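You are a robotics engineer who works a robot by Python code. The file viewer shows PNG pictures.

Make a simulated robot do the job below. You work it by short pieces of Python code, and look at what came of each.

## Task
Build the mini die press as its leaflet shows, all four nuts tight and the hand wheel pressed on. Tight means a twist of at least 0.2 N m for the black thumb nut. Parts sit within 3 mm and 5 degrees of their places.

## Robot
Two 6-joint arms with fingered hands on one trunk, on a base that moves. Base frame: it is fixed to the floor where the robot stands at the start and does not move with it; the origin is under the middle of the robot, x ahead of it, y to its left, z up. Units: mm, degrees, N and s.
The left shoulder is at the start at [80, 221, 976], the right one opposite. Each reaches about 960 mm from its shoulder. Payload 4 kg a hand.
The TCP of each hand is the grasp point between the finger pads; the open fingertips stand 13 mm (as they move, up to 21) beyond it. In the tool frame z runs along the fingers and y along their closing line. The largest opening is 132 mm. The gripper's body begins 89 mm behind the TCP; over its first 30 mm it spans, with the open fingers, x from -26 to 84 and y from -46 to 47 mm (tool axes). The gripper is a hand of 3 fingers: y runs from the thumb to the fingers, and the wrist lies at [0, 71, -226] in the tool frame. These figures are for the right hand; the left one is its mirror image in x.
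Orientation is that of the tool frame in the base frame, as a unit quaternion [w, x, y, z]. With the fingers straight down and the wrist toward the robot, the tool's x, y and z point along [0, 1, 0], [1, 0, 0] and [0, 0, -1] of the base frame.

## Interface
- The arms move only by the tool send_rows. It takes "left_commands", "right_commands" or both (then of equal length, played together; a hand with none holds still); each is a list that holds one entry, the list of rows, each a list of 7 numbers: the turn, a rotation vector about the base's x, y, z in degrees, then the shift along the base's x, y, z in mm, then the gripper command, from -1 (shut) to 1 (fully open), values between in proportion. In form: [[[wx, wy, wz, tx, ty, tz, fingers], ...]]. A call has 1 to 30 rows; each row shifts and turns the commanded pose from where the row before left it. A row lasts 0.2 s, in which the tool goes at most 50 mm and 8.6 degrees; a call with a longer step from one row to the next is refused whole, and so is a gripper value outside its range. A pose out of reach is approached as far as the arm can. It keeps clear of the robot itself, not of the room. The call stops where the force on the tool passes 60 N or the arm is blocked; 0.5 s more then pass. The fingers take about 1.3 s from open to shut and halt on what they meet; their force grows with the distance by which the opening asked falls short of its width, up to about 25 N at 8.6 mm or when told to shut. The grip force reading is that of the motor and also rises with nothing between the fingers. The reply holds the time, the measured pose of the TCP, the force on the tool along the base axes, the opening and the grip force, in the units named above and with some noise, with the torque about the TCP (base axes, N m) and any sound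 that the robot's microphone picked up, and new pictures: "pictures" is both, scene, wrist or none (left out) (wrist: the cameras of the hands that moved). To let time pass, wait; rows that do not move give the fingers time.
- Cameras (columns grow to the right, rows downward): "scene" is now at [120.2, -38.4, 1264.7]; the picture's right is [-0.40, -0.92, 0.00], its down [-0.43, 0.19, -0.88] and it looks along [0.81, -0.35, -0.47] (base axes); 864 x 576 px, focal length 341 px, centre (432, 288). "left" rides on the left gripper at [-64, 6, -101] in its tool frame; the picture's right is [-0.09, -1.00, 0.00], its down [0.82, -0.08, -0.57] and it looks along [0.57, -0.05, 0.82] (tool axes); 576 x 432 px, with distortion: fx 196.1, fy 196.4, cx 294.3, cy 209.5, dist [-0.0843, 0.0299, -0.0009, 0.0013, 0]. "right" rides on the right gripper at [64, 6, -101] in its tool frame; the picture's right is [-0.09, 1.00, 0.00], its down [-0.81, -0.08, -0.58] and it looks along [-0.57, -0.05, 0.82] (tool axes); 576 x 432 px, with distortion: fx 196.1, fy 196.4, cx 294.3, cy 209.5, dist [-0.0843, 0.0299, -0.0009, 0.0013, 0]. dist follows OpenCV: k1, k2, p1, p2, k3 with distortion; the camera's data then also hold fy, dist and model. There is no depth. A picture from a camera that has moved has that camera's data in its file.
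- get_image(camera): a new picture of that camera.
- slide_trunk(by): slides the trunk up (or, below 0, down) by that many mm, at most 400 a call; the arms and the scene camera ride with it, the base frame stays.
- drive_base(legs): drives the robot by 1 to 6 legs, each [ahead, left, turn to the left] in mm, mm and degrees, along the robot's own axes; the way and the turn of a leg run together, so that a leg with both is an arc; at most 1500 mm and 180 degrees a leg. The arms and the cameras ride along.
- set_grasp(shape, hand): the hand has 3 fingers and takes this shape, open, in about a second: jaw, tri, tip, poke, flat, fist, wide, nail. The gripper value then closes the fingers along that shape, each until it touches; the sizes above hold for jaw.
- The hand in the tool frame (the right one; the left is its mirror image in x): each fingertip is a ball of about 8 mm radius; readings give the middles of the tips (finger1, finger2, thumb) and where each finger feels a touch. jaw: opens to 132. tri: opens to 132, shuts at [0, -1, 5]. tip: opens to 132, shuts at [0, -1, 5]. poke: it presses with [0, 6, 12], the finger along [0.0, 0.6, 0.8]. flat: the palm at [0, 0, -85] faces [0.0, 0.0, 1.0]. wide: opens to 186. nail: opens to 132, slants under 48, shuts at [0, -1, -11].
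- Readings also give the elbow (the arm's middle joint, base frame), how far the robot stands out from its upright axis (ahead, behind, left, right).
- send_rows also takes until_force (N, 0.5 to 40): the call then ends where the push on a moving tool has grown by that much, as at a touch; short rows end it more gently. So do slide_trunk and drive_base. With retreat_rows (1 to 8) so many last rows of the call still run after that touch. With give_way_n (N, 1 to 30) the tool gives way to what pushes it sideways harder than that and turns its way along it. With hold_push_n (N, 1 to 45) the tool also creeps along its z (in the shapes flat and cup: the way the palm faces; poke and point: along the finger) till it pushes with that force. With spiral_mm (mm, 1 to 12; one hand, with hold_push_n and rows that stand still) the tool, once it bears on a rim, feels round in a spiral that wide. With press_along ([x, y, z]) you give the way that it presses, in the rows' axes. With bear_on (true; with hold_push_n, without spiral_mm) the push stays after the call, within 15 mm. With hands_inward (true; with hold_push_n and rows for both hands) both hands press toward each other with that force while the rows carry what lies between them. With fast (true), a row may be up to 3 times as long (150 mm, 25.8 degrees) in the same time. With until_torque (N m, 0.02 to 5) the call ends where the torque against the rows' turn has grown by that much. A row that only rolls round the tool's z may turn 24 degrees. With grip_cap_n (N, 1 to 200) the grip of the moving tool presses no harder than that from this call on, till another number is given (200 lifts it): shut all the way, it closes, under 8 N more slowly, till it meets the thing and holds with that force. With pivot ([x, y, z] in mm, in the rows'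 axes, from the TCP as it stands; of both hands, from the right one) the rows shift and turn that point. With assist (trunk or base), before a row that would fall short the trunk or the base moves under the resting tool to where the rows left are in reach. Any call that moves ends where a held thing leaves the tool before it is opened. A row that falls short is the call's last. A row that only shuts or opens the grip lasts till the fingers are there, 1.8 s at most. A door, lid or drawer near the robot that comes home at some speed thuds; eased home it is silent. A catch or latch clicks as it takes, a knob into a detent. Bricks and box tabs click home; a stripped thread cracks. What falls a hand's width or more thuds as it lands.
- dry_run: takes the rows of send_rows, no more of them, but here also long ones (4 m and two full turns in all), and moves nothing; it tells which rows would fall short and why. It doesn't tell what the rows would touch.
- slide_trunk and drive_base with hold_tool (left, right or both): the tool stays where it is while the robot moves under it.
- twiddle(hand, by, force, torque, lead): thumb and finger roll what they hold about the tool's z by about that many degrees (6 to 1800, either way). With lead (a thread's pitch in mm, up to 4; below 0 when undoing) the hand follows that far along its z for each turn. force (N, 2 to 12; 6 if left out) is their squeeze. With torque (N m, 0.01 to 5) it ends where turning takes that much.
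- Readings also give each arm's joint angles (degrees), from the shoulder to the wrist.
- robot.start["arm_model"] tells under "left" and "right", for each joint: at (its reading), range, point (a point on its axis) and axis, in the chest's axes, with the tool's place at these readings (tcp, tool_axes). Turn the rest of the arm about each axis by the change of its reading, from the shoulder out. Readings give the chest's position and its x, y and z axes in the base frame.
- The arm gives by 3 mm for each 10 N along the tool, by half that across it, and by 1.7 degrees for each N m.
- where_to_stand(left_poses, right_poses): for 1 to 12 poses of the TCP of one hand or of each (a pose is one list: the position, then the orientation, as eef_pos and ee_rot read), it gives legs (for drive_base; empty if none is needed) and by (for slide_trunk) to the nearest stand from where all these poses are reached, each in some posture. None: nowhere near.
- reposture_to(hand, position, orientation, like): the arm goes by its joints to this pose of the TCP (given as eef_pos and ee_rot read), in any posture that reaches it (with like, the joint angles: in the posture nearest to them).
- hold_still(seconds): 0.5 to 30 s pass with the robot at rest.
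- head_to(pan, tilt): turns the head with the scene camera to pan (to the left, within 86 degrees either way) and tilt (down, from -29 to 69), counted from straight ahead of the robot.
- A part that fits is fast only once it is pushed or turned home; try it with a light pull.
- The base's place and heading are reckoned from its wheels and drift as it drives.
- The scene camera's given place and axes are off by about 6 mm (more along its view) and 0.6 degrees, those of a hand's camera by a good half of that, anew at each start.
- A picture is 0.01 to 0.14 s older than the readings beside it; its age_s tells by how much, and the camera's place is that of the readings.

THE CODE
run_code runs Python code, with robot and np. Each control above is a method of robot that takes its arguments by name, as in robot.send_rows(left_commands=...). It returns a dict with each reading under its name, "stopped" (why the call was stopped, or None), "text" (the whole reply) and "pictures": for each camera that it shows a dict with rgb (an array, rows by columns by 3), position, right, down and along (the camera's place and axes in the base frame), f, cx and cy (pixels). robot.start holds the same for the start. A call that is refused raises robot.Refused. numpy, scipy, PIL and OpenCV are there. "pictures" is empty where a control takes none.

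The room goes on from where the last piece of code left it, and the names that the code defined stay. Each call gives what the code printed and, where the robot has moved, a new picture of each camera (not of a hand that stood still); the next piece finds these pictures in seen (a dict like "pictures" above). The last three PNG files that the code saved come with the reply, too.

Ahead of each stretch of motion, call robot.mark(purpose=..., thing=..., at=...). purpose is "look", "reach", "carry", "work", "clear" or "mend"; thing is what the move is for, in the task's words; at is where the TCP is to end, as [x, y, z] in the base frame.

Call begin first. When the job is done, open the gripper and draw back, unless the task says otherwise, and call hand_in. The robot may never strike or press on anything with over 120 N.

Request:
begin()

```text
The code runs in /workdir/runs/start0.
clock: 0.0
left_eef_pos: [364.4, 148.4, 419.8]
left_ee_rot: [0.412, 0.62, 0.621, 0.245]
left_force: [0.2, -0.6, 0.4]
left_torque: [0.0, 0.0, 0.0]
left_gripper_width: 131.9
left_grasp_force: 0.1
left_shape: jaw
left_fingertips: [[-12.8, 73.3, 4.7], [12.2, 74.4, 5.1], [-0.5, -74.3, 3.4]]
left_joint angles: [-7.2, -37.5, 0.0, 124.7, 12.0, -70.6, 0.1]
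left_elbow: [-115.3, 245.5, 656.0]
right_eef_pos: [247.9, -233.6, 1035.9]
right_ee_rot: [-0.001, 0.707, 0.707, -0.001]
right_force: [0.5, 0.1, 0.1]
right_torque: [-0.01, -0.04, 0.03]
right_gripper_width: 132.0
right_grasp_force: 0.1
right_shape: jaw
right_fingertips: [[11.7, 73.5, 4.8], [-12.2, 73.8, 5.5], [-0.2, -75.2, 4.8]]
right_joint angles: [2.8, 79.8, 0.0, 130.2, 1.9, 110.0, -1.5]
right_elbow: [455.7, -239.6, 944.4]
trunk travel left (down, up): [-228.0, 612.0]
robot x, y, heading: [2.0, -1.1, 0.2]
stands out: [528.0, 290.0, 301.0, 296.0]
chest position: [1.3, -0.2, 976.4]
chest axes: [[1.0, 0.0, -0.0015], [0.0, 1.0, 0.0001], [0.0015, -0.0001, 1.0]]
head pan, tilt: [-23.5, 28.1]
at 0 s; pictures: scene, right, left
```

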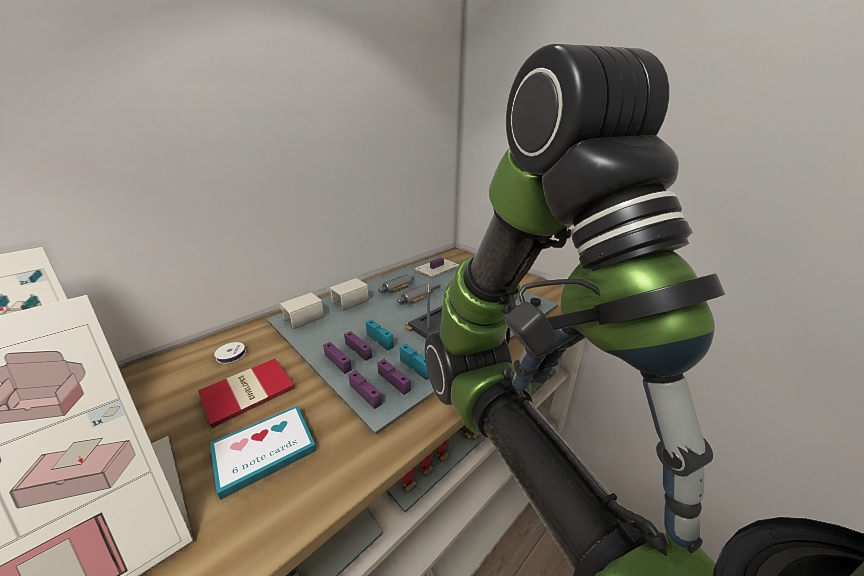

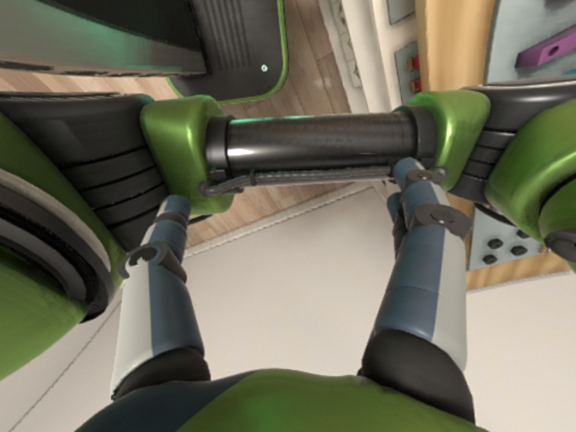

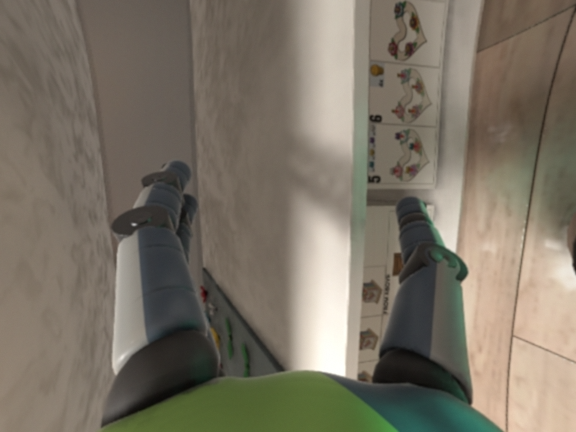

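```python
import pprint, os, time
print(os.getcwd())
s=robot.start
for k,v in s.items():
    if k=='pictures': 
        for c,p in v.items():
            print(c,{a:(b if a!='rgb' else b.shape) for a,b in p.items()})
    elif k!='text': print(k, v)
print([m for m in dir(robot) if not m.startswith('_')])
from PIL import Image
im=Image.fromarray(s['pictures']['scene']['rgb'])
im.crop((260,230,600,450)).resize((1360,880),Image.LANCZOS).save('a.png')
```

```text
/workdir/runs/start0
stopped None
clock 0.0
left_eef_pos [364.4, 148.4, 419.8]
left_ee_rot [0.412, 0.62, 0.621, 0.245]
left_force [0.2, -0.6, 0.4]
left_torque [0.0, 0.0, 0.0]
left_gripper_width 131.9
left_grasp_force 0.1
left_shape jaw
left_fingertips [[-12.8, 73.3, 4.7], [12.2, 74.4, 5.1], [-0.5, -74.3, 3.4]]
left_joint angles [-7.2, -37.5, 0.0, 124.7, 12.0, -70.6, 0.1]
left_elbow [-115.3, 245.5, 656.0]
right_eef_pos [247.9, -233.6, 1035.9]
right_ee_rot [-0.001, 0.707, 0.707, -0.001]
right_force [0.5, 0.1, 0.1]
right_torque [-0.01, -0.04, 0.03]
right_gripper_width 132.0
right_grasp_force 0.1
right_shape jaw
right_fingertips [[11.7, 73.5, 4.8], [-12.2, 73.8, 5.5], [-0.2, -75.2, 4.8]]
right_joint angles [2.8, 79.8, 0.0, 130.2, 1.9, 110.0, -1.5]
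right_elbow [455.7, -239.6, 944.4]
trunk travel left (down, up) [-228.0, 612.0]
robot x, y, heading [2.0, -1.1, 0.2]
stands out [528.0, 290.0, 301.0, 296.0]
chest position [1.3, -0.2, 976.4]
chest axes [[1.0, 0.0, -0.0015], [0.0, 1.0, 0.0001], [0.0015, -0.0001, 1.0]]
head pan, tilt [-23.5, 28.1]
scene {'position': array([ 120.2,  -38.4, 1264.7]), 'right': array([-3.981e-01, -9.173e-01,  5.000e-04]), 'down': array([-0.4329,  0.1874, -0.8818]), 'along': array([ 0.8088, -0.3513, -0.4717]), 'f': 340.9, 'cx': 432.0, 'cy': 288.0, 'age_s': 0.044, 'rgb': (576, 864, 3)}
right {'position': array([ 254. , -167.8, 1137.1]), 'right': array([ 9.959e-01, -9.060e-02, -6.000e-04]), 'down': array([-0.0738, -0.8141,  0.5761]), 'along': array([-0.0528, -0.5736, -0.8174]), 'f': 196.1, 'cx': 294.3, 'cy': 209.5, 'fy': 196.4, 'dist': array([-0.0843,  0.0299, -0.0009,  0.0013,  0.    ]), 'model': 'radial', 'age_s': 0.034, 'rgb': (432, 576, 3)}
left {'position': array([279.2, 106. , 492.9]), 'right': array([-0.5752, -0.1991, -0.7934]), 'down': array([-0.4228,  0.9026,  0.0801]), 'along': array([ 0.7002,  0.3815, -0.6034]), 'f': 196.1, 'cx': 294.3, 'cy': 209.5, 'fy': 196.4, 'dist': array([-0.0843,  0.0299, -0.0009,  0.0013,  0.    ]), 'model': 'radial', 'age_s': 0.051, 'rgb': (432, 576, 3)}
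arm_model {'left': {'at': [-7.2, -37.51, 0.0, 124.72, 11.98, -70.6, 0.14], 'range': [[-107.0, 107.0], [-66.0, 124.0], [0.0, 0.0], [2.0, 147.0], [-164.0, 164.0], [-115.0, 115.0], [-172.0, 172.0]], 'point': [[78.4, 220.9, 103.8], [78.6, 220.9, 0.2], [10.7, 229.5, -89.1], [-117.6, 245.7, -320.6], [-10.9, 232.2, -363.7], [219.5, 203.1, -374.7], [237.8, 187.0, -440.3]], 'axis': [[-0.0015, 0.0001, 1.0], [-0.1253, -0.9921, -0.0001], [0.0, 0.0, 0.0], [-0.1253, -0.9921, -0.0001], [-0.991, 0.1251, 0.0471], [-0.1128, -0.9718, 0.2072], [-0.2614, 0.2303, 0.9374]], 'slides': [False, False, False, False, False, False, False], 'tcp': [363.7, 148.4, -553.9], 'tool_axes': [[0.1105, 0.9719, -0.2079], [0.5665, 0.1103, 0.8167], [0.8166, -0.208, -0.5384]]}, 'right': {'at': [2.83, 79.82, 0.0, 130.23, 1.94, 110.0, -1.51], 'range': [[-107.0, 107.0], [-66.0, 124.0], [0.0, 0.0], [2.0, 147.0], [-164.0, 164.0], [-115.0, 115.0], [-172.0, 172.0]], 'point': [[78.4, -220.8, 103.9], [78.6, -220.8, 0.3], [189.2, -226.2, -19.5], [453.9, -239.3, -28.1], [431.9, -238.2, 85.6], [315.3, -232.5, 286.7], [270.4, -232.5, 233.0]], 'axis': [[0.0015, -0.0001, -1.0], [-0.0494, -0.9988, 0.0], [0.0, 0.0, 0.0], [-0.0494, -0.9988, 0.0], [-0.5014, 0.0248, 0.8649], [-0.0202, -0.9997, 0.017], [-0.6413, -0.0001, -0.7673]], 'slides': [False, False, False, False, False, False, False], 'tcp': [245.0, -232.5, 61.0], 'tool_axes': [[0.0, 1.0, -0.0001], [1.0, 0.0, 0.0019], [0.0019, -0.0001, -1.0]]}}
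['Refused', 'start']
at 0 s; pictures: a.png
```

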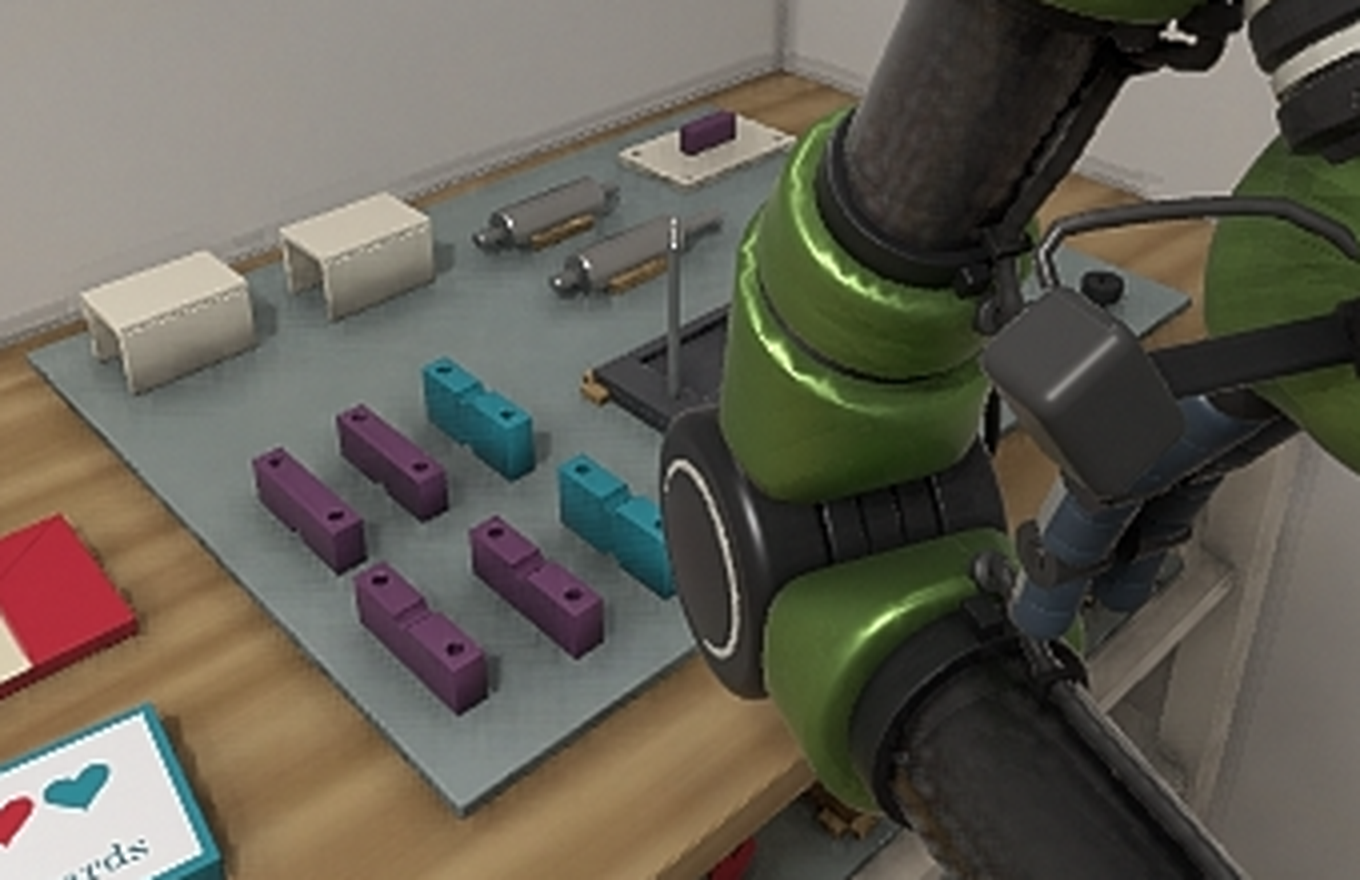

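```python
robot.mark(purpose="look", thing="leaflet", at=[247.9,-233.6,1035.9])
r=robot.head_to(pan=25,tilt=25)
print(r['text'])
P1=r['pictures']['scene']
Image.fromarray(P1['rgb']).resize((1728,1152),Image.LANCZOS).save('a.png')
```

```text
clock: 1.6
left_eef_pos: [364.2, 148.7, 419.9]
left_ee_rot: [0.412, 0.621, 0.62, 0.244]
left_force: [0.0, -0.4, 0.0]
left_torque: [-0.02, -0.03, -0.02]
left_gripper_width: 131.9
left_grasp_force: 0.1
left_shape: jaw
left_fingertips: [[-12.8, 73.3, 4.7], [12.2, 74.4, 5.1], [-0.5, -74.3, 3.4]]
left_joint angles: [-7.1, -37.5, 0.0, 124.8, 12.0, -70.7, 0.0]
left_elbow: [-117.9, 244.7, 654.1]
right_eef_pos: [248.2, -233.6, 1036.2]
right_ee_rot: [-0.001, 0.707, 0.707, -0.001]
right_force: [-0.6, -0.2, -1.1]
right_torque: [0.02, 0.04, 0.0]
right_gripper_width: 132.0
right_grasp_force: 0.1
right_shape: jaw
right_fingertips: [[11.7, 73.5, 4.8], [-12.2, 73.8, 5.5], [-0.2, -75.2, 4.8]]
right_joint angles: [2.8, 79.8, 0.0, 130.1, 1.9, 110.0, -1.5]
right_elbow: [455.7, -239.6, 944.4]
trunk travel left (down, up): [-228.0, 612.0]
robot x, y, heading: [2.0, -1.1, 0.2]
stands out: [528.0, 290.0, 301.0, 296.0]
chest position: [1.3, -0.1, 976.4]
chest axes: [[1.0, 0.0, -0.0015], [0.0, 1.0, 0.0], [0.0015, 0.0, 1.0]]
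head pan, tilt: [25.0, 24.9]
at 2 s; pictures: scene, a.png
```

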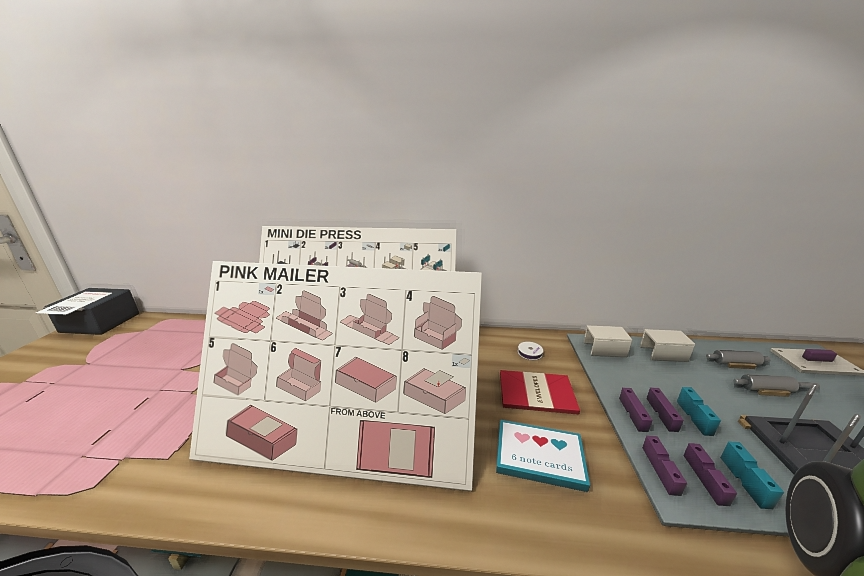

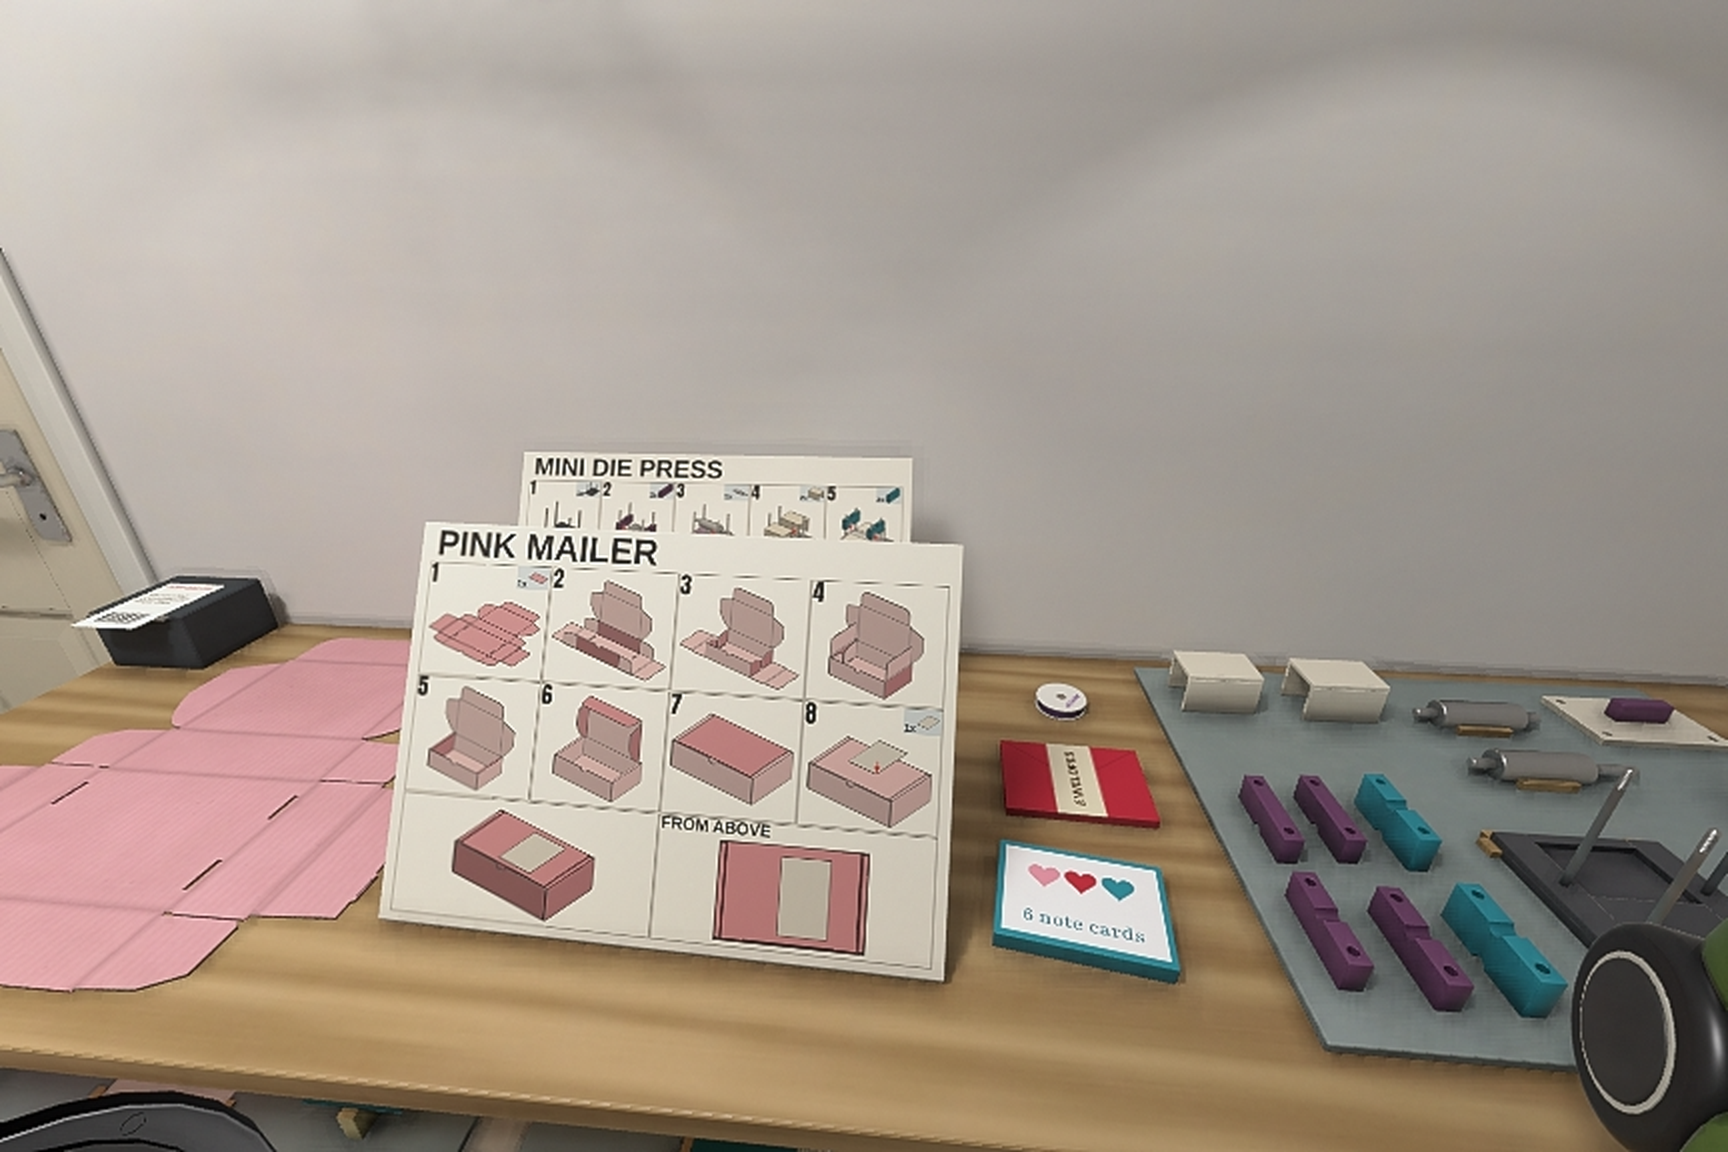

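```python
import cv2
from scipy.spatial.transform import Rotation as Rot
np.set_printoptions(precision=1,suppress=True,linewidth=160)
def ray(P,u,v):
    if 'dist' in P and P.get('dist') is not None:
        K=np.array([[P['f'],0,P['cx']],[0,P.get('fy',P['f']),P['cy']],[0,0,1]])
        x,y=cv2.undistortPointsIter(np.array([[[u,v]]],float),K,np.array(P['dist'],float),None,None,(3,100,1e-9))[0,0]
    else:
        x=(u-P['cx'])/P['f'];y=(v-P['cy'])/P['f']
    d=np.array(P['along'])+x*np.array(P['right'])+y*np.array(P['down'])
    return np.array(P['position'],float),d/np.linalg.norm(d)
def onz(P,u,v,z):
    o,d=ray(P,u,v);return o+d*(z-o[2])/d[2]
def tri(*obs):
    A=np.zeros((3,3));b=np.zeros(3);L=[]
    for P,u,v in obs:
        o,d=ray(P,u,v);M=np.eye(3)-np.outer(d,d);A+=M;b+=M@o;L.append((o,M))
    X=np.linalg.solve(A,b)
    return X,[round(float(np.linalg.norm(M@(X-o))),1) for o,M in L]
def proj(P,X):
    X=np.atleast_2d(np.array(X,float))-np.array(P['position'])
    c=np.stack([X@np.array(P['right']),X@np.array(P['down']),X@np.array(P['along'])],1)
    x=c[:,0]/c[:,2];y=c[:,1]/c[:,2]
    if 'dist' in P and P.get('dist') is not None:
        k1,k2,p1,p2,k3=P['dist'];r2=x*x+y*y;g=1+k1*r2+k2*r2*r2+k3*r2**3
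        x,y=x*g+2*p1*x*y+p2*(r2+2*x*x),y*g+p1*(r2+2*y*y)+2*p2*x*y
    return np.stack([P['f']*x+P['cx'],P.get('fy',P['f'])*y+P['cy']],1)
from PIL import ImageDraw
def zoom(P,box,k,name,grid=True,pts=None,lines=None,gamma=1.0):
    rgb=P['rgb']
    if gamma!=1.0: rgb=(255*(rgb/255.0)**gamma).astype(np.uint8)
    x0,y0,x1,y1=box
    im=Image.fromarray(rgb).crop(box).resize(((x1-x0)*k,(y1-y0)*k),Image.BICUBIC)
    d=ImageDraw.Draw(im)
    f=lambda u,v:((u-x0+0.5)*k,(v-y0+0.5)*k)
    if grid:
        st=10 if k>=6 else 20
        for u in range((x0//st+1)*st,x1,st):
            X=f(u,0)[0];d.line([X,0,X,8],fill=(255,255,0));d.text((X+2,8),str(u),fill=(255,255,0))
        for v in range((y0//st+1)*st,y1,st):
            Y=f(0,v)[1];d.line([0,Y,8,Y],fill=(255,255,0));d.text((10,Y-5),str(v),fill=(255,255,0))
    if pts is not None:
        for u,v in pts:
            X,Y=f(u,v);d.line([X-5,Y,X+5,Y],fill=(255,0,0));d.line([X,Y-5,X,Y+5],fill=(255,0,0))
    if lines is not None:
        for L in lines:
            d.line([c for p in L for c in f(*p)],fill=(0,255,0))
    im.save(name)
P0=s['pictures']['scene'];R0=s['pictures']['right'];L0=s['pictures']['left']
print(P1['position'])
print(tri((P0,558,305),(R0,470,270)))
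print(tri((P0,375.5,433),(P1,663,524)))
print(tri((P0,267,318),(P1,567,334)))
zoom(R0,(376,0,576,320),4,'a.png')
```

```text
[ 120.2   41.1 1270. ]
(array([ 578.2, -520.3,  898.3]), [3.7, 3.7])
(array([441.3, -94. , 870.2]), [0.5, 0.5])
(array([817.6,  40.8, 865.4]), [1.2, 1.2])
at 2 s; pictures: a.png
```

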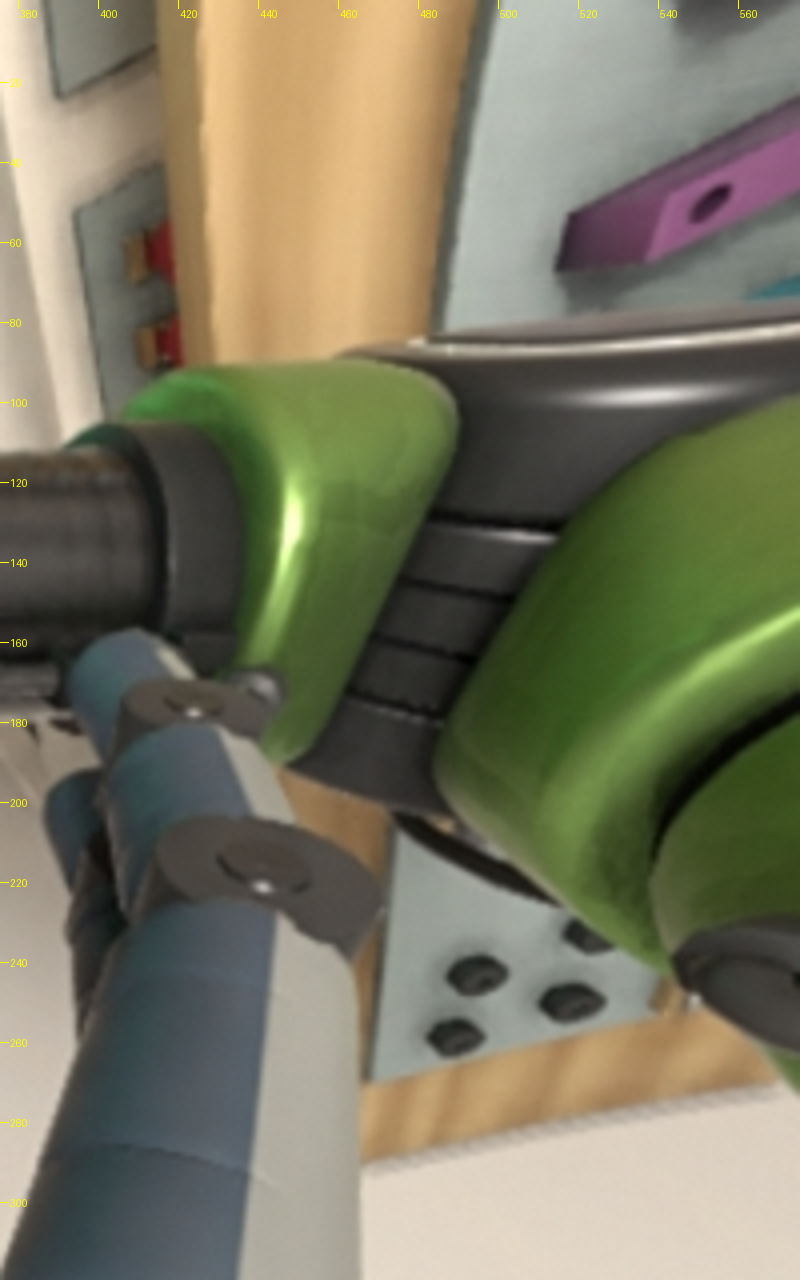

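```python
Z=866
for n,P,u,v in [('edge',P1,0,523),('edge',P1,300,549),('edge',P1,600,570),('edge0',P0,280,555),('edge0',P0,440,445),('edgeR',R0,428,5),('edgeR',R0,429,85),('mailBL',P1,190,459),('mailBR',P1,473,490),('backwall',P1,500,327),('backwall',P1,850,340),('corner',P0,457,247),('rwall',P0,556,279),('rwallR',R0,466,290),('rwallR',R0,570,270),('matRF',P0,558,305),('matRF',R0,468,270),('matLB',P0,267,318),('matLF',P0,375.5,433)]:
    print(n,onz(P,u,v,Z))
print('mail TR',tri((P1,482,272),(P0,87,295)))
print('mail BR',tri((P1,473,490),(P0,192,541)))
print('die TR',tri((P1,456.5,229),(P0,43,247)))
zoom(P0,(230,380,620,576),3,'a.png')
zoom(L0,(0,0,576,432),2,'b.png')
zoom(R0,(176,0,476,200),4,'c.png')
```

```text
edge [128.7 585.  866. ]
edge [252.1 257.4 866. ]
edge [365.5 -31.6 866. ]
edge0 [342.2  31.7 866. ]
edge0 [ 392.8 -168.5  866. ]
edgeR [ 392.8 -120.1  866. ]
edgeR [ 415.4 -189.5  866. ]
mailBL [272.  472.9 866. ]
mailBR [391.6 112.  866. ]
backwall [781.3 180.4 866. ]
backwall [1040.9 -502.5  866. ]
corner [1027.1 -519.4  866. ]
rwall [ 721.  -652.1  866. ]
rwallR [ 652.8 -650.4  866. ]
rwallR [ 842.3 -582.2  866. ]
matRF [ 615.3 -565.1  866. ]
matRF [ 620.6 -565.   866. ]
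matLB [819.2  40.8 866. ]
matLF [445.4 -94.7 866. ]
mail TR (array([ 524.3,  156.8, 1099.7]), [0.2, 0.2])
mail BR (array([381.8, 109.4, 880.7]), [0.1, 0.1])
die TR (array([ 719.5,  268.4, 1097.1]), [0.7, 0.7])
at 2 s; pictures: a.png, b.png, c.png
```

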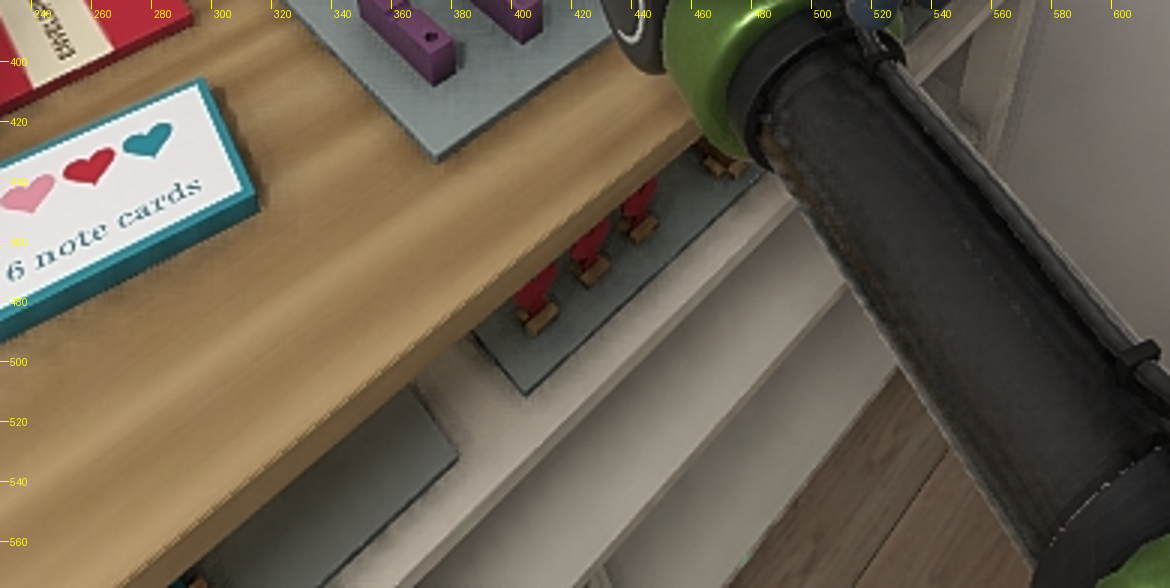

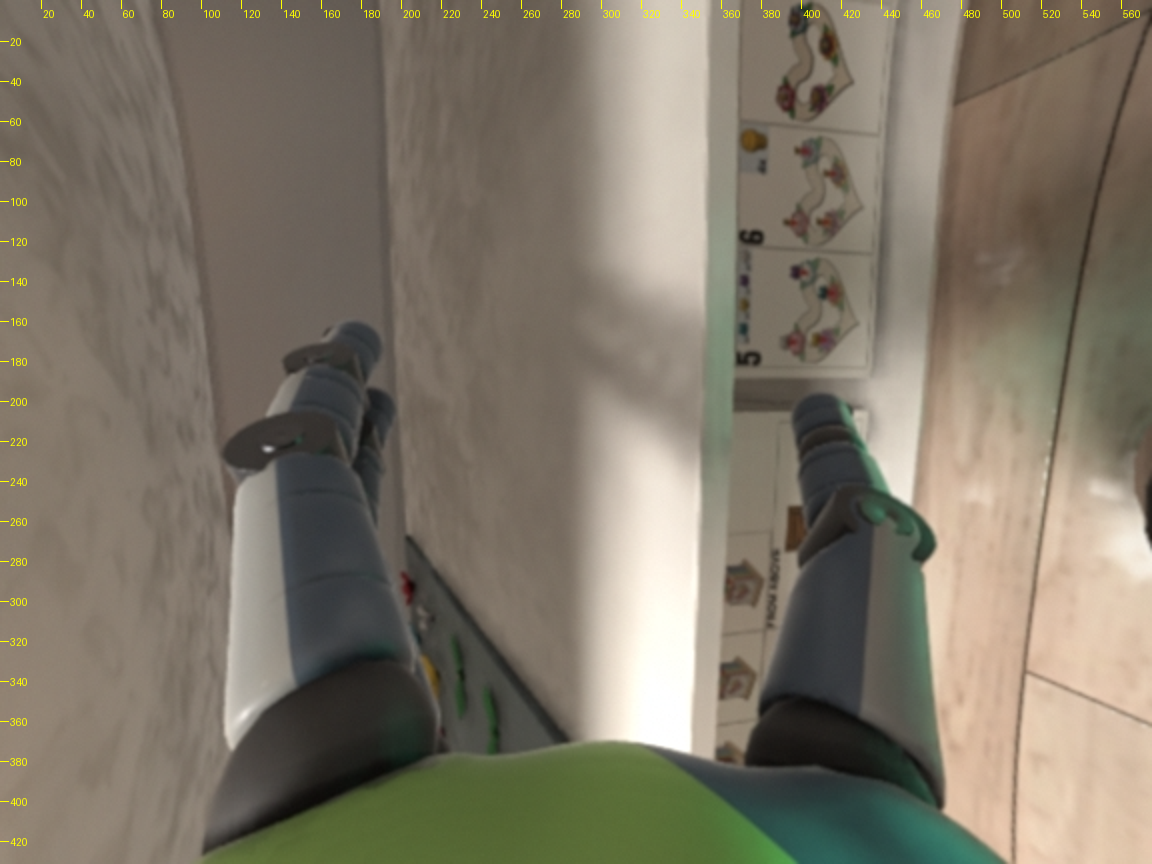

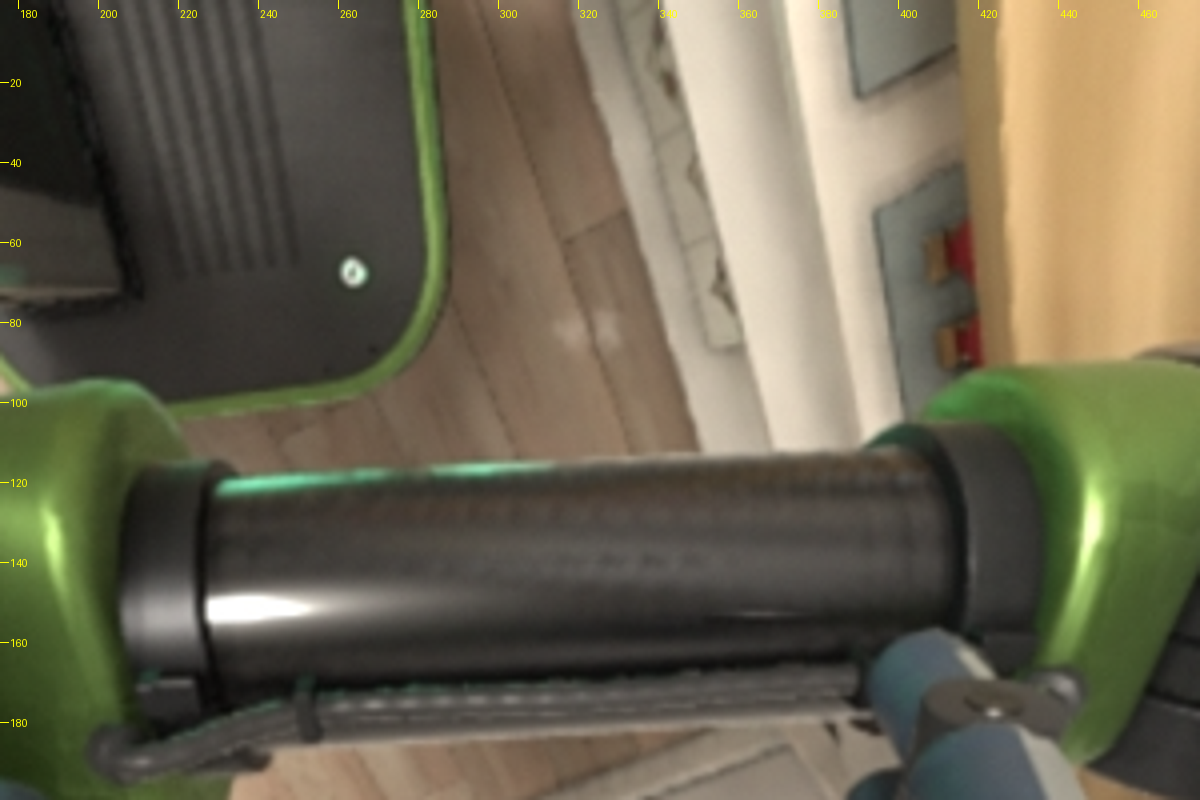

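```python
from scipy.optimize import least_squares
AM=s['arm_model']
IDX=[0,1,3,4,5,6]
def fk(hand,q):
    m=AM[hand];R=np.eye(3);t=np.zeros(3);pts=[]
    for i in range(7):
        p=np.array(m['point'][i]);pts.append(R@p+t)
        if i==2: continue
        ax=np.array(m['axis'][i]);ax=ax/np.linalg.norm(ax)
        Ri=Rot.from_rotvec(ax*np.radians(q[i]-m['at'][i])).as_matrix()
        t=R@(p-Ri@p)+t;R=R@Ri
    return R@np.array(m['tcp'])+t,R@np.array(m['tool_axes']).T,pts
def ik(hand,p,Rm,seeds=None,n=12):
    m=AM[hand];lo=np.array([m['range'][i][0] for i in IDX]);hi=np.array([m['range'][i][1] for i in IDX])
    def full(x):
        q=np.zeros(7);q[IDX]=x;return q
    def res(x):
        a,b,_=fk(hand,full(x));return np.r_[a-p,200*Rot.from_matrix(b@Rm.T).as_rotvec()]
    if seeds is None:
        seeds=[[0,20,0,90,j5,j6,j7] for j5 in(-90,0,90) for j6 in(-60,60) for j7 in(-100,100)]
    out=[]
    for sd in seeds:
        x0=np.clip(np.array(sd,float)[IDX],lo+1,hi-1)
        r_=least_squares(res,x0,bounds=(lo,hi),max_nfev=60)
        if np.linalg.norm(r_.fun)<1.5:
            q=full(r_.x)
            if not any(np.abs(q-o).max()<3 for o in out): out.append(q)
    return out
def Rdown(psi):
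    c,s_=np.cos(np.radians(psi)),np.sin(np.radians(psi))
    y=np.array([c,s_,0]);z=np.array([0,0,-1.]);return np.stack([np.cross(y,z),y,z],1)
def q2R(q): return Rot.from_quat([q[1],q[2],q[3],q[0]]).as_matrix()
def R2q(R):
    q=Rot.from_matrix(R).as_quat();return [float(q[3]),float(q[0]),float(q[1]),float(q[2])]
t0=time.time()
for zs in (1400,1560):
  for psi in (0,-45,-90,-135,180,135,90,45):
    sol=ik('right',np.array([450,-20,900-zs]),Rdown(psi))
    print(zs,psi,[list(np.round(q[IDX]).astype(int)) for q in sol])
print(time.time()-t0)
for d in ([-160,-59,0],[-190,20,30],[-190,70,30]):
    print(d,robot.dry_run(left_commands=[[[0,0,0]+d+[1]]])['text'])
```

```text
1400 0 []
1400 -45 []
1400 -90 [[np.int64(-19), np.int64(4), np.int64(109), np.int64(38), np.int64(-96), np.int64(119)], [np.int64(-19), np.int64(4), np.int64(109), np.int64(-142), np.int64(96), np.int64(-61)]]
1400 -135 [[np.int64(-25), np.int64(-2), np.int64(115), np.int64(13), np.int64(-76), np.int64(161)]]
1400 180 [[np.int64(-34), np.int64(-1), np.int64(114), np.int64(-21), np.int64(-79), np.int64(-149)], [np.int64(-34), np.int64(-1), np.int64(114), np.int64(159), np.int64(79), np.int64(31)]]
1400 135 [[np.int64(-38), np.int64(6), np.int64(106), np.int64(-41), np.int64(-103), np.int64(-110)], [np.int64(-38), np.int64(6), np.int64(106), np.int64(139), np.int64(103), np.int64(70)]]
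1400 90 []
1400 45 []
1560 0 []
1560 -45 [[np.int64(-20), np.int64(11), np.int64(72), np.int64(36), np.int64(-101), np.int64(66)], [np.int64(-20), np.int64(11), np.int64(72), np.int64(-144), np.int64(101), np.int64(-114)]]
1560 -90 [[np.int64(-19), np.int64(3), np.int64(83), np.int64(-141), np.int64(75), np.int64(-78)], [np.int64(-19), np.int64(3), np.int64(83), np.int64(39), np.int64(-75), np.int64(102)]]
1560 -135 [[np.int64(-25), np.int64(-3), np.int64(90), np.int64(17), np.int64(-50), np.int64(154)], [np.int64(-25), np.int64(-3), np.int64(90), np.int64(-163), np.int64(50), np.int64(-26)]]
1560 180 [[np.int64(-34), np.int64(-2), np.int64(89), np.int64(-26), np.int64(-55), np.int64(-137)], [np.int64(-34), np.int64(-2), np.int64(89), np.int64(154), np.int64(55), np.int64(43)]]
1560 135 [[np.int64(-38), np.int64(5), np.int64(81), np.int64(-40), np.int64(-82), np.int64(-92)], [np.int64(-38), np.int64(5), np.int64(81), np.int64(140), np.int64(82), np.int64(87)]]
1560 90 [[np.int64(-36), np.int64(14), np.int64(69), np.int64(-33), np.int64(-106), np.int64(-57)], [np.int64(-36), np.int64(14), np.int64(69), np.int64(147), np.int64(106), np.int64(123)]]
1560 45 []
10.093086957931519
[-160, -59, 0] every row is in reach
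left fingertips at the last pose, as now bent (base frame): [[249.0, 85.0, 481.0], [252.0, 108.0, 476.0], [165.0, 80.0, 358.0]]
[-190, 20, 30] left hand would fall short: row 1 (row 1: the arm can't take that pose from this posture; short by 55.0 mm and 0.0 degrees; the last pose is in reach with the trunk moved by 50.0 mm; with assist the robot looks for a place from which the rows are in reach)
left fingertips at the last pose, as now bent (base frame): [[219.0, 164.0, 511.0], [222.0, 187.0, 506.0], [135.0, 159.0, 388.0]]
[-190, 70, 30] left hand would fall short: row 1 (row 1: the arm would meet the robot's body; short by 123.0 mm and 0.0 degrees; the last pose is in reach with the trunk moved by 100.0 mm; with assist the robot looks for a place from which the rows are in reach)
left fingertips at the last pose, as now bent (base frame): [[219.0, 214.0, 511.0], [222.0, 237.0, 506.0], [135.0, 209.0, 388.0]]
at 2 s; pictures: scene
```

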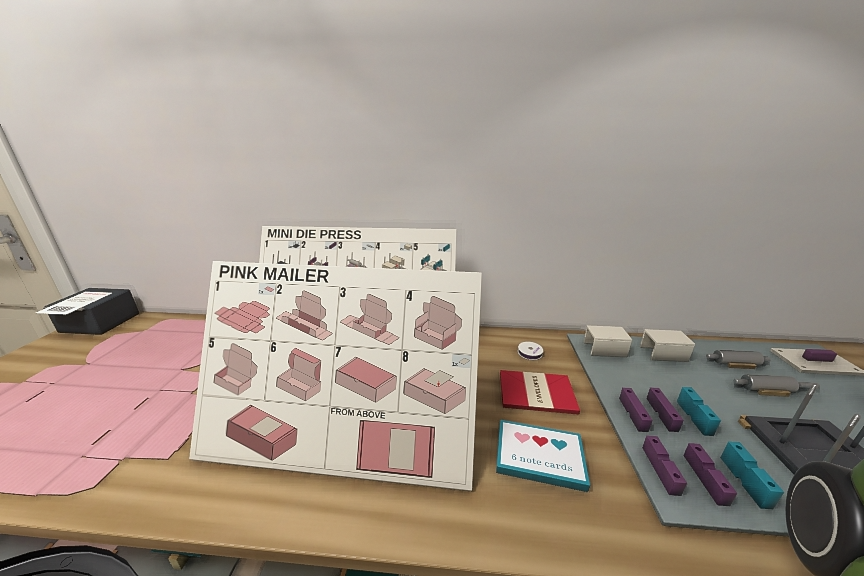

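```python
TH=np.radians(20.3);A=np.array([np.cos(TH),np.sin(TH),0]);Lf=np.array([-np.sin(TH),np.cos(TH),0]);UP=np.array([0,0,1.])
def brief(r,hands=('left','right')):
    print('t',r['clock'],'stopped:',r['stopped'])
    for h in hands:
        print(' ',h,r[h+'_eef_pos'],r[h+'_ee_rot'],'F',r[h+'_force'],'T',r[h+'_torque'],'w',r[h+'_gripper_width'],'g',r[h+'_grasp_force'],'q',r[h+'_joint angles'])
    known=('clock','left_','right_','trunk travel','robot x','stands out','chest','head pan')
    for line in r['text'].split('\n'):
        if not line.startswith(known) or 'touch' in line.split(':')[0]: print('  >',line)
robot.mark(purpose="clear", thing="shelf under the bench", at=[204,89,420])
w=np.array([1,2,2,2,1.]);w/=w.sum()
r=robot.send_rows(left_commands=[[[0,0,0,-160*k,-59*k,0,1] for k in w]],pictures='wrist')
brief(r,('left',))
```

```text
t 3.5 stopped: None
  left [205.2, 88.1, 419.1] [0.413, 0.62, 0.621, 0.245] F [0.4, 0.8, 0.1] T [-0.02, -0.02, 0.08] w 131.9 g 0.0 q [-104.1, -47.4, 0.0, 127.8, -19.0, -71.8, 104.0]
  > left joints allow a turn about the tool's z of: [50.0, -10.0]
at 3 s; pictures: scene, left
```

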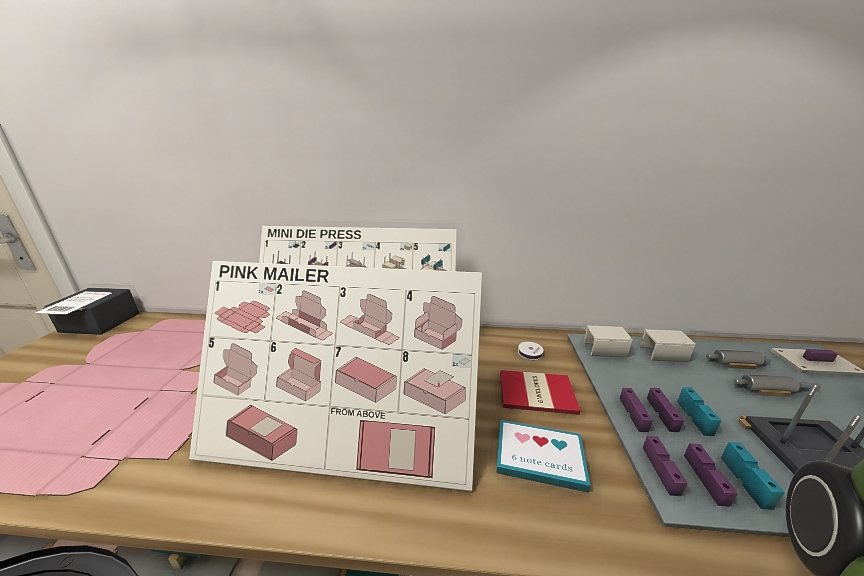

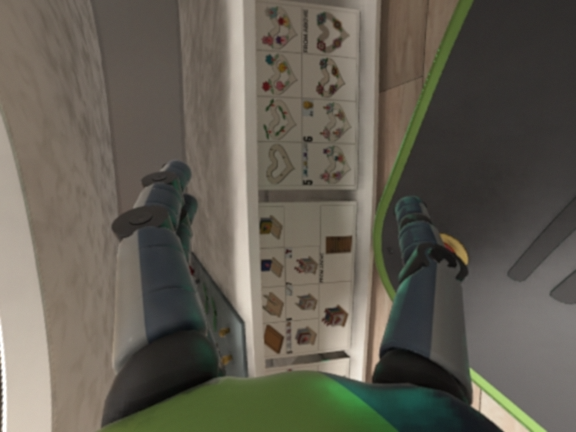

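```python
def al(p): p=np.array(p,float);return np.array([p@A,p@Lf,p[2]])
def xy(v): return v[0]*A+v[1]*Lf+v[2]*UP
print('left elbow',r['left_elbow'],al(r['left_elbow']),r['stands out'])
e=al(r['left_elbow'])
back=max(0,e[0]+75+35-326)
print(back)
robot.mark(purpose="clear", thing="bench edge", at=list(np.array(r['left_eef_pos'])-back*A))
r=robot.drive_base(legs=[[-back*A[0],-back*A[1],0]])
brief(r);print(r['robot x, y, heading'],al(r['left_elbow']),al(r['left_eef_pos']))
```

```text
left elbow [141.9, 465.9, 696.5] [294.7 387.7 696.5] [528.0, 290.0, 540.0, 296.0]
78.7237598894082
t 4.9 stopped: None
  left [131.1, 60.2, 419.5] [0.413, 0.622, 0.619, 0.244] F [0.1, 0.9, -0.9] T [0.0, -0.01, -0.02] w 131.9 g 0.2 q [-104.0, -47.4, 0.0, 127.8, -18.9, -71.7, 103.8]
  right [172.5, -259.2, 1036.6] [-0.001, 0.708, 0.706, -0.001] F [0.1, 0.4, -0.7] T [-0.01, -0.03, -0.05] w 132.0 g 0.2 q [2.8, 79.9, 0.0, 130.3, 1.9, 109.9, -1.5]
[-73.2, -27.1, -0.2] [217.7 386.1 695.3] [143.8  11.  419.5]
at 5 s; pictures: scene, right, left
```

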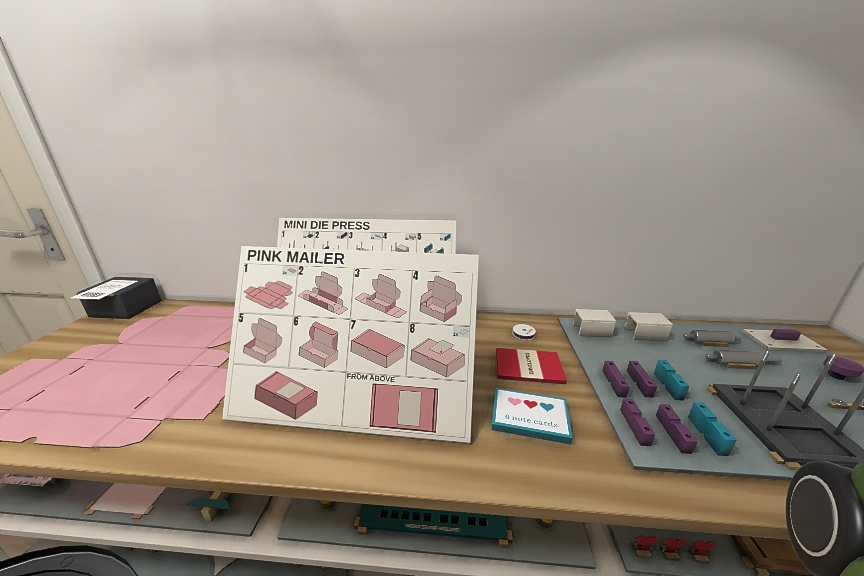

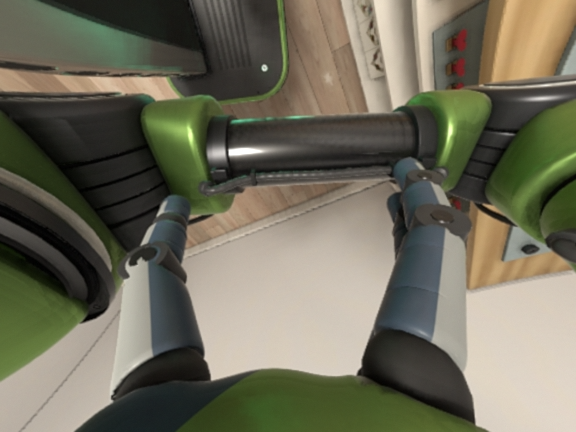

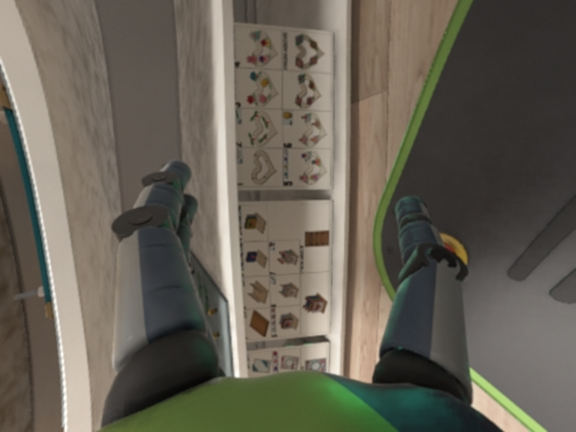

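```python
P2=seen['scene']
robot.mark(purpose="look", thing="leaflet and parts of the press", at=[131,60,960])
r=robot.head_to(pan=-8,tilt=44)
P3=r['pictures']['scene']
r=robot.slide_trunk(by=170);brief(r)
P4=robot.get_image(camera='scene')['pictures']['scene']
if r['stopped'] is None:
    r=robot.slide_trunk(by=370);brief(r)
Image.fromarray(P4['rgb']).resize((1728,1152),Image.LANCZOS).save('a.png')
zoom(P2,(600,300,864,490),6,'b.png')
```

```text
t 9.0 stopped: None
  left [131.7, 61.4, 589.0] [0.412, 0.621, 0.621, 0.243] F [-0.2, 0.3, -0.1] T [-0.02, -0.02, 0.03] w 131.9 g 0.1 q [-104.3, -47.3, 0.0, 127.6, -19.0, -71.6, 104.2]
  right [174.2, -259.8, 1206.1] [-0.001, 0.708, 0.706, -0.001] F [0.7, -0.1, -0.4] T [0.0, 0.03, -0.05] w 132.0 g 0.0 q [2.9, 79.7, 0.0, 130.4, 2.0, 110.0, -1.5]
t 14.1 stopped: None
  left [132.7, 60.6, 959.3] [0.412, 0.622, 0.62, 0.243] F [0.3, -0.1, -0.1] T [-0.01, 0.0, -0.03] w 131.9 g 0.0 q [-104.2, -47.2, 0.0, 127.6, -18.9, -71.7, 104.1]
  right [174.5, -259.4, 1575.5] [-0.001, 0.708, 0.706, -0.001] F [-0.6, 0.0, 0.2] T [0.01, 0.0, -0.02] w 132.0 g 0.1 q [2.8, 79.7, 0.0, 130.5, 1.9, 109.8, -1.5]
at 14 s; pictures: scene, right, left, a.png, b.png
```

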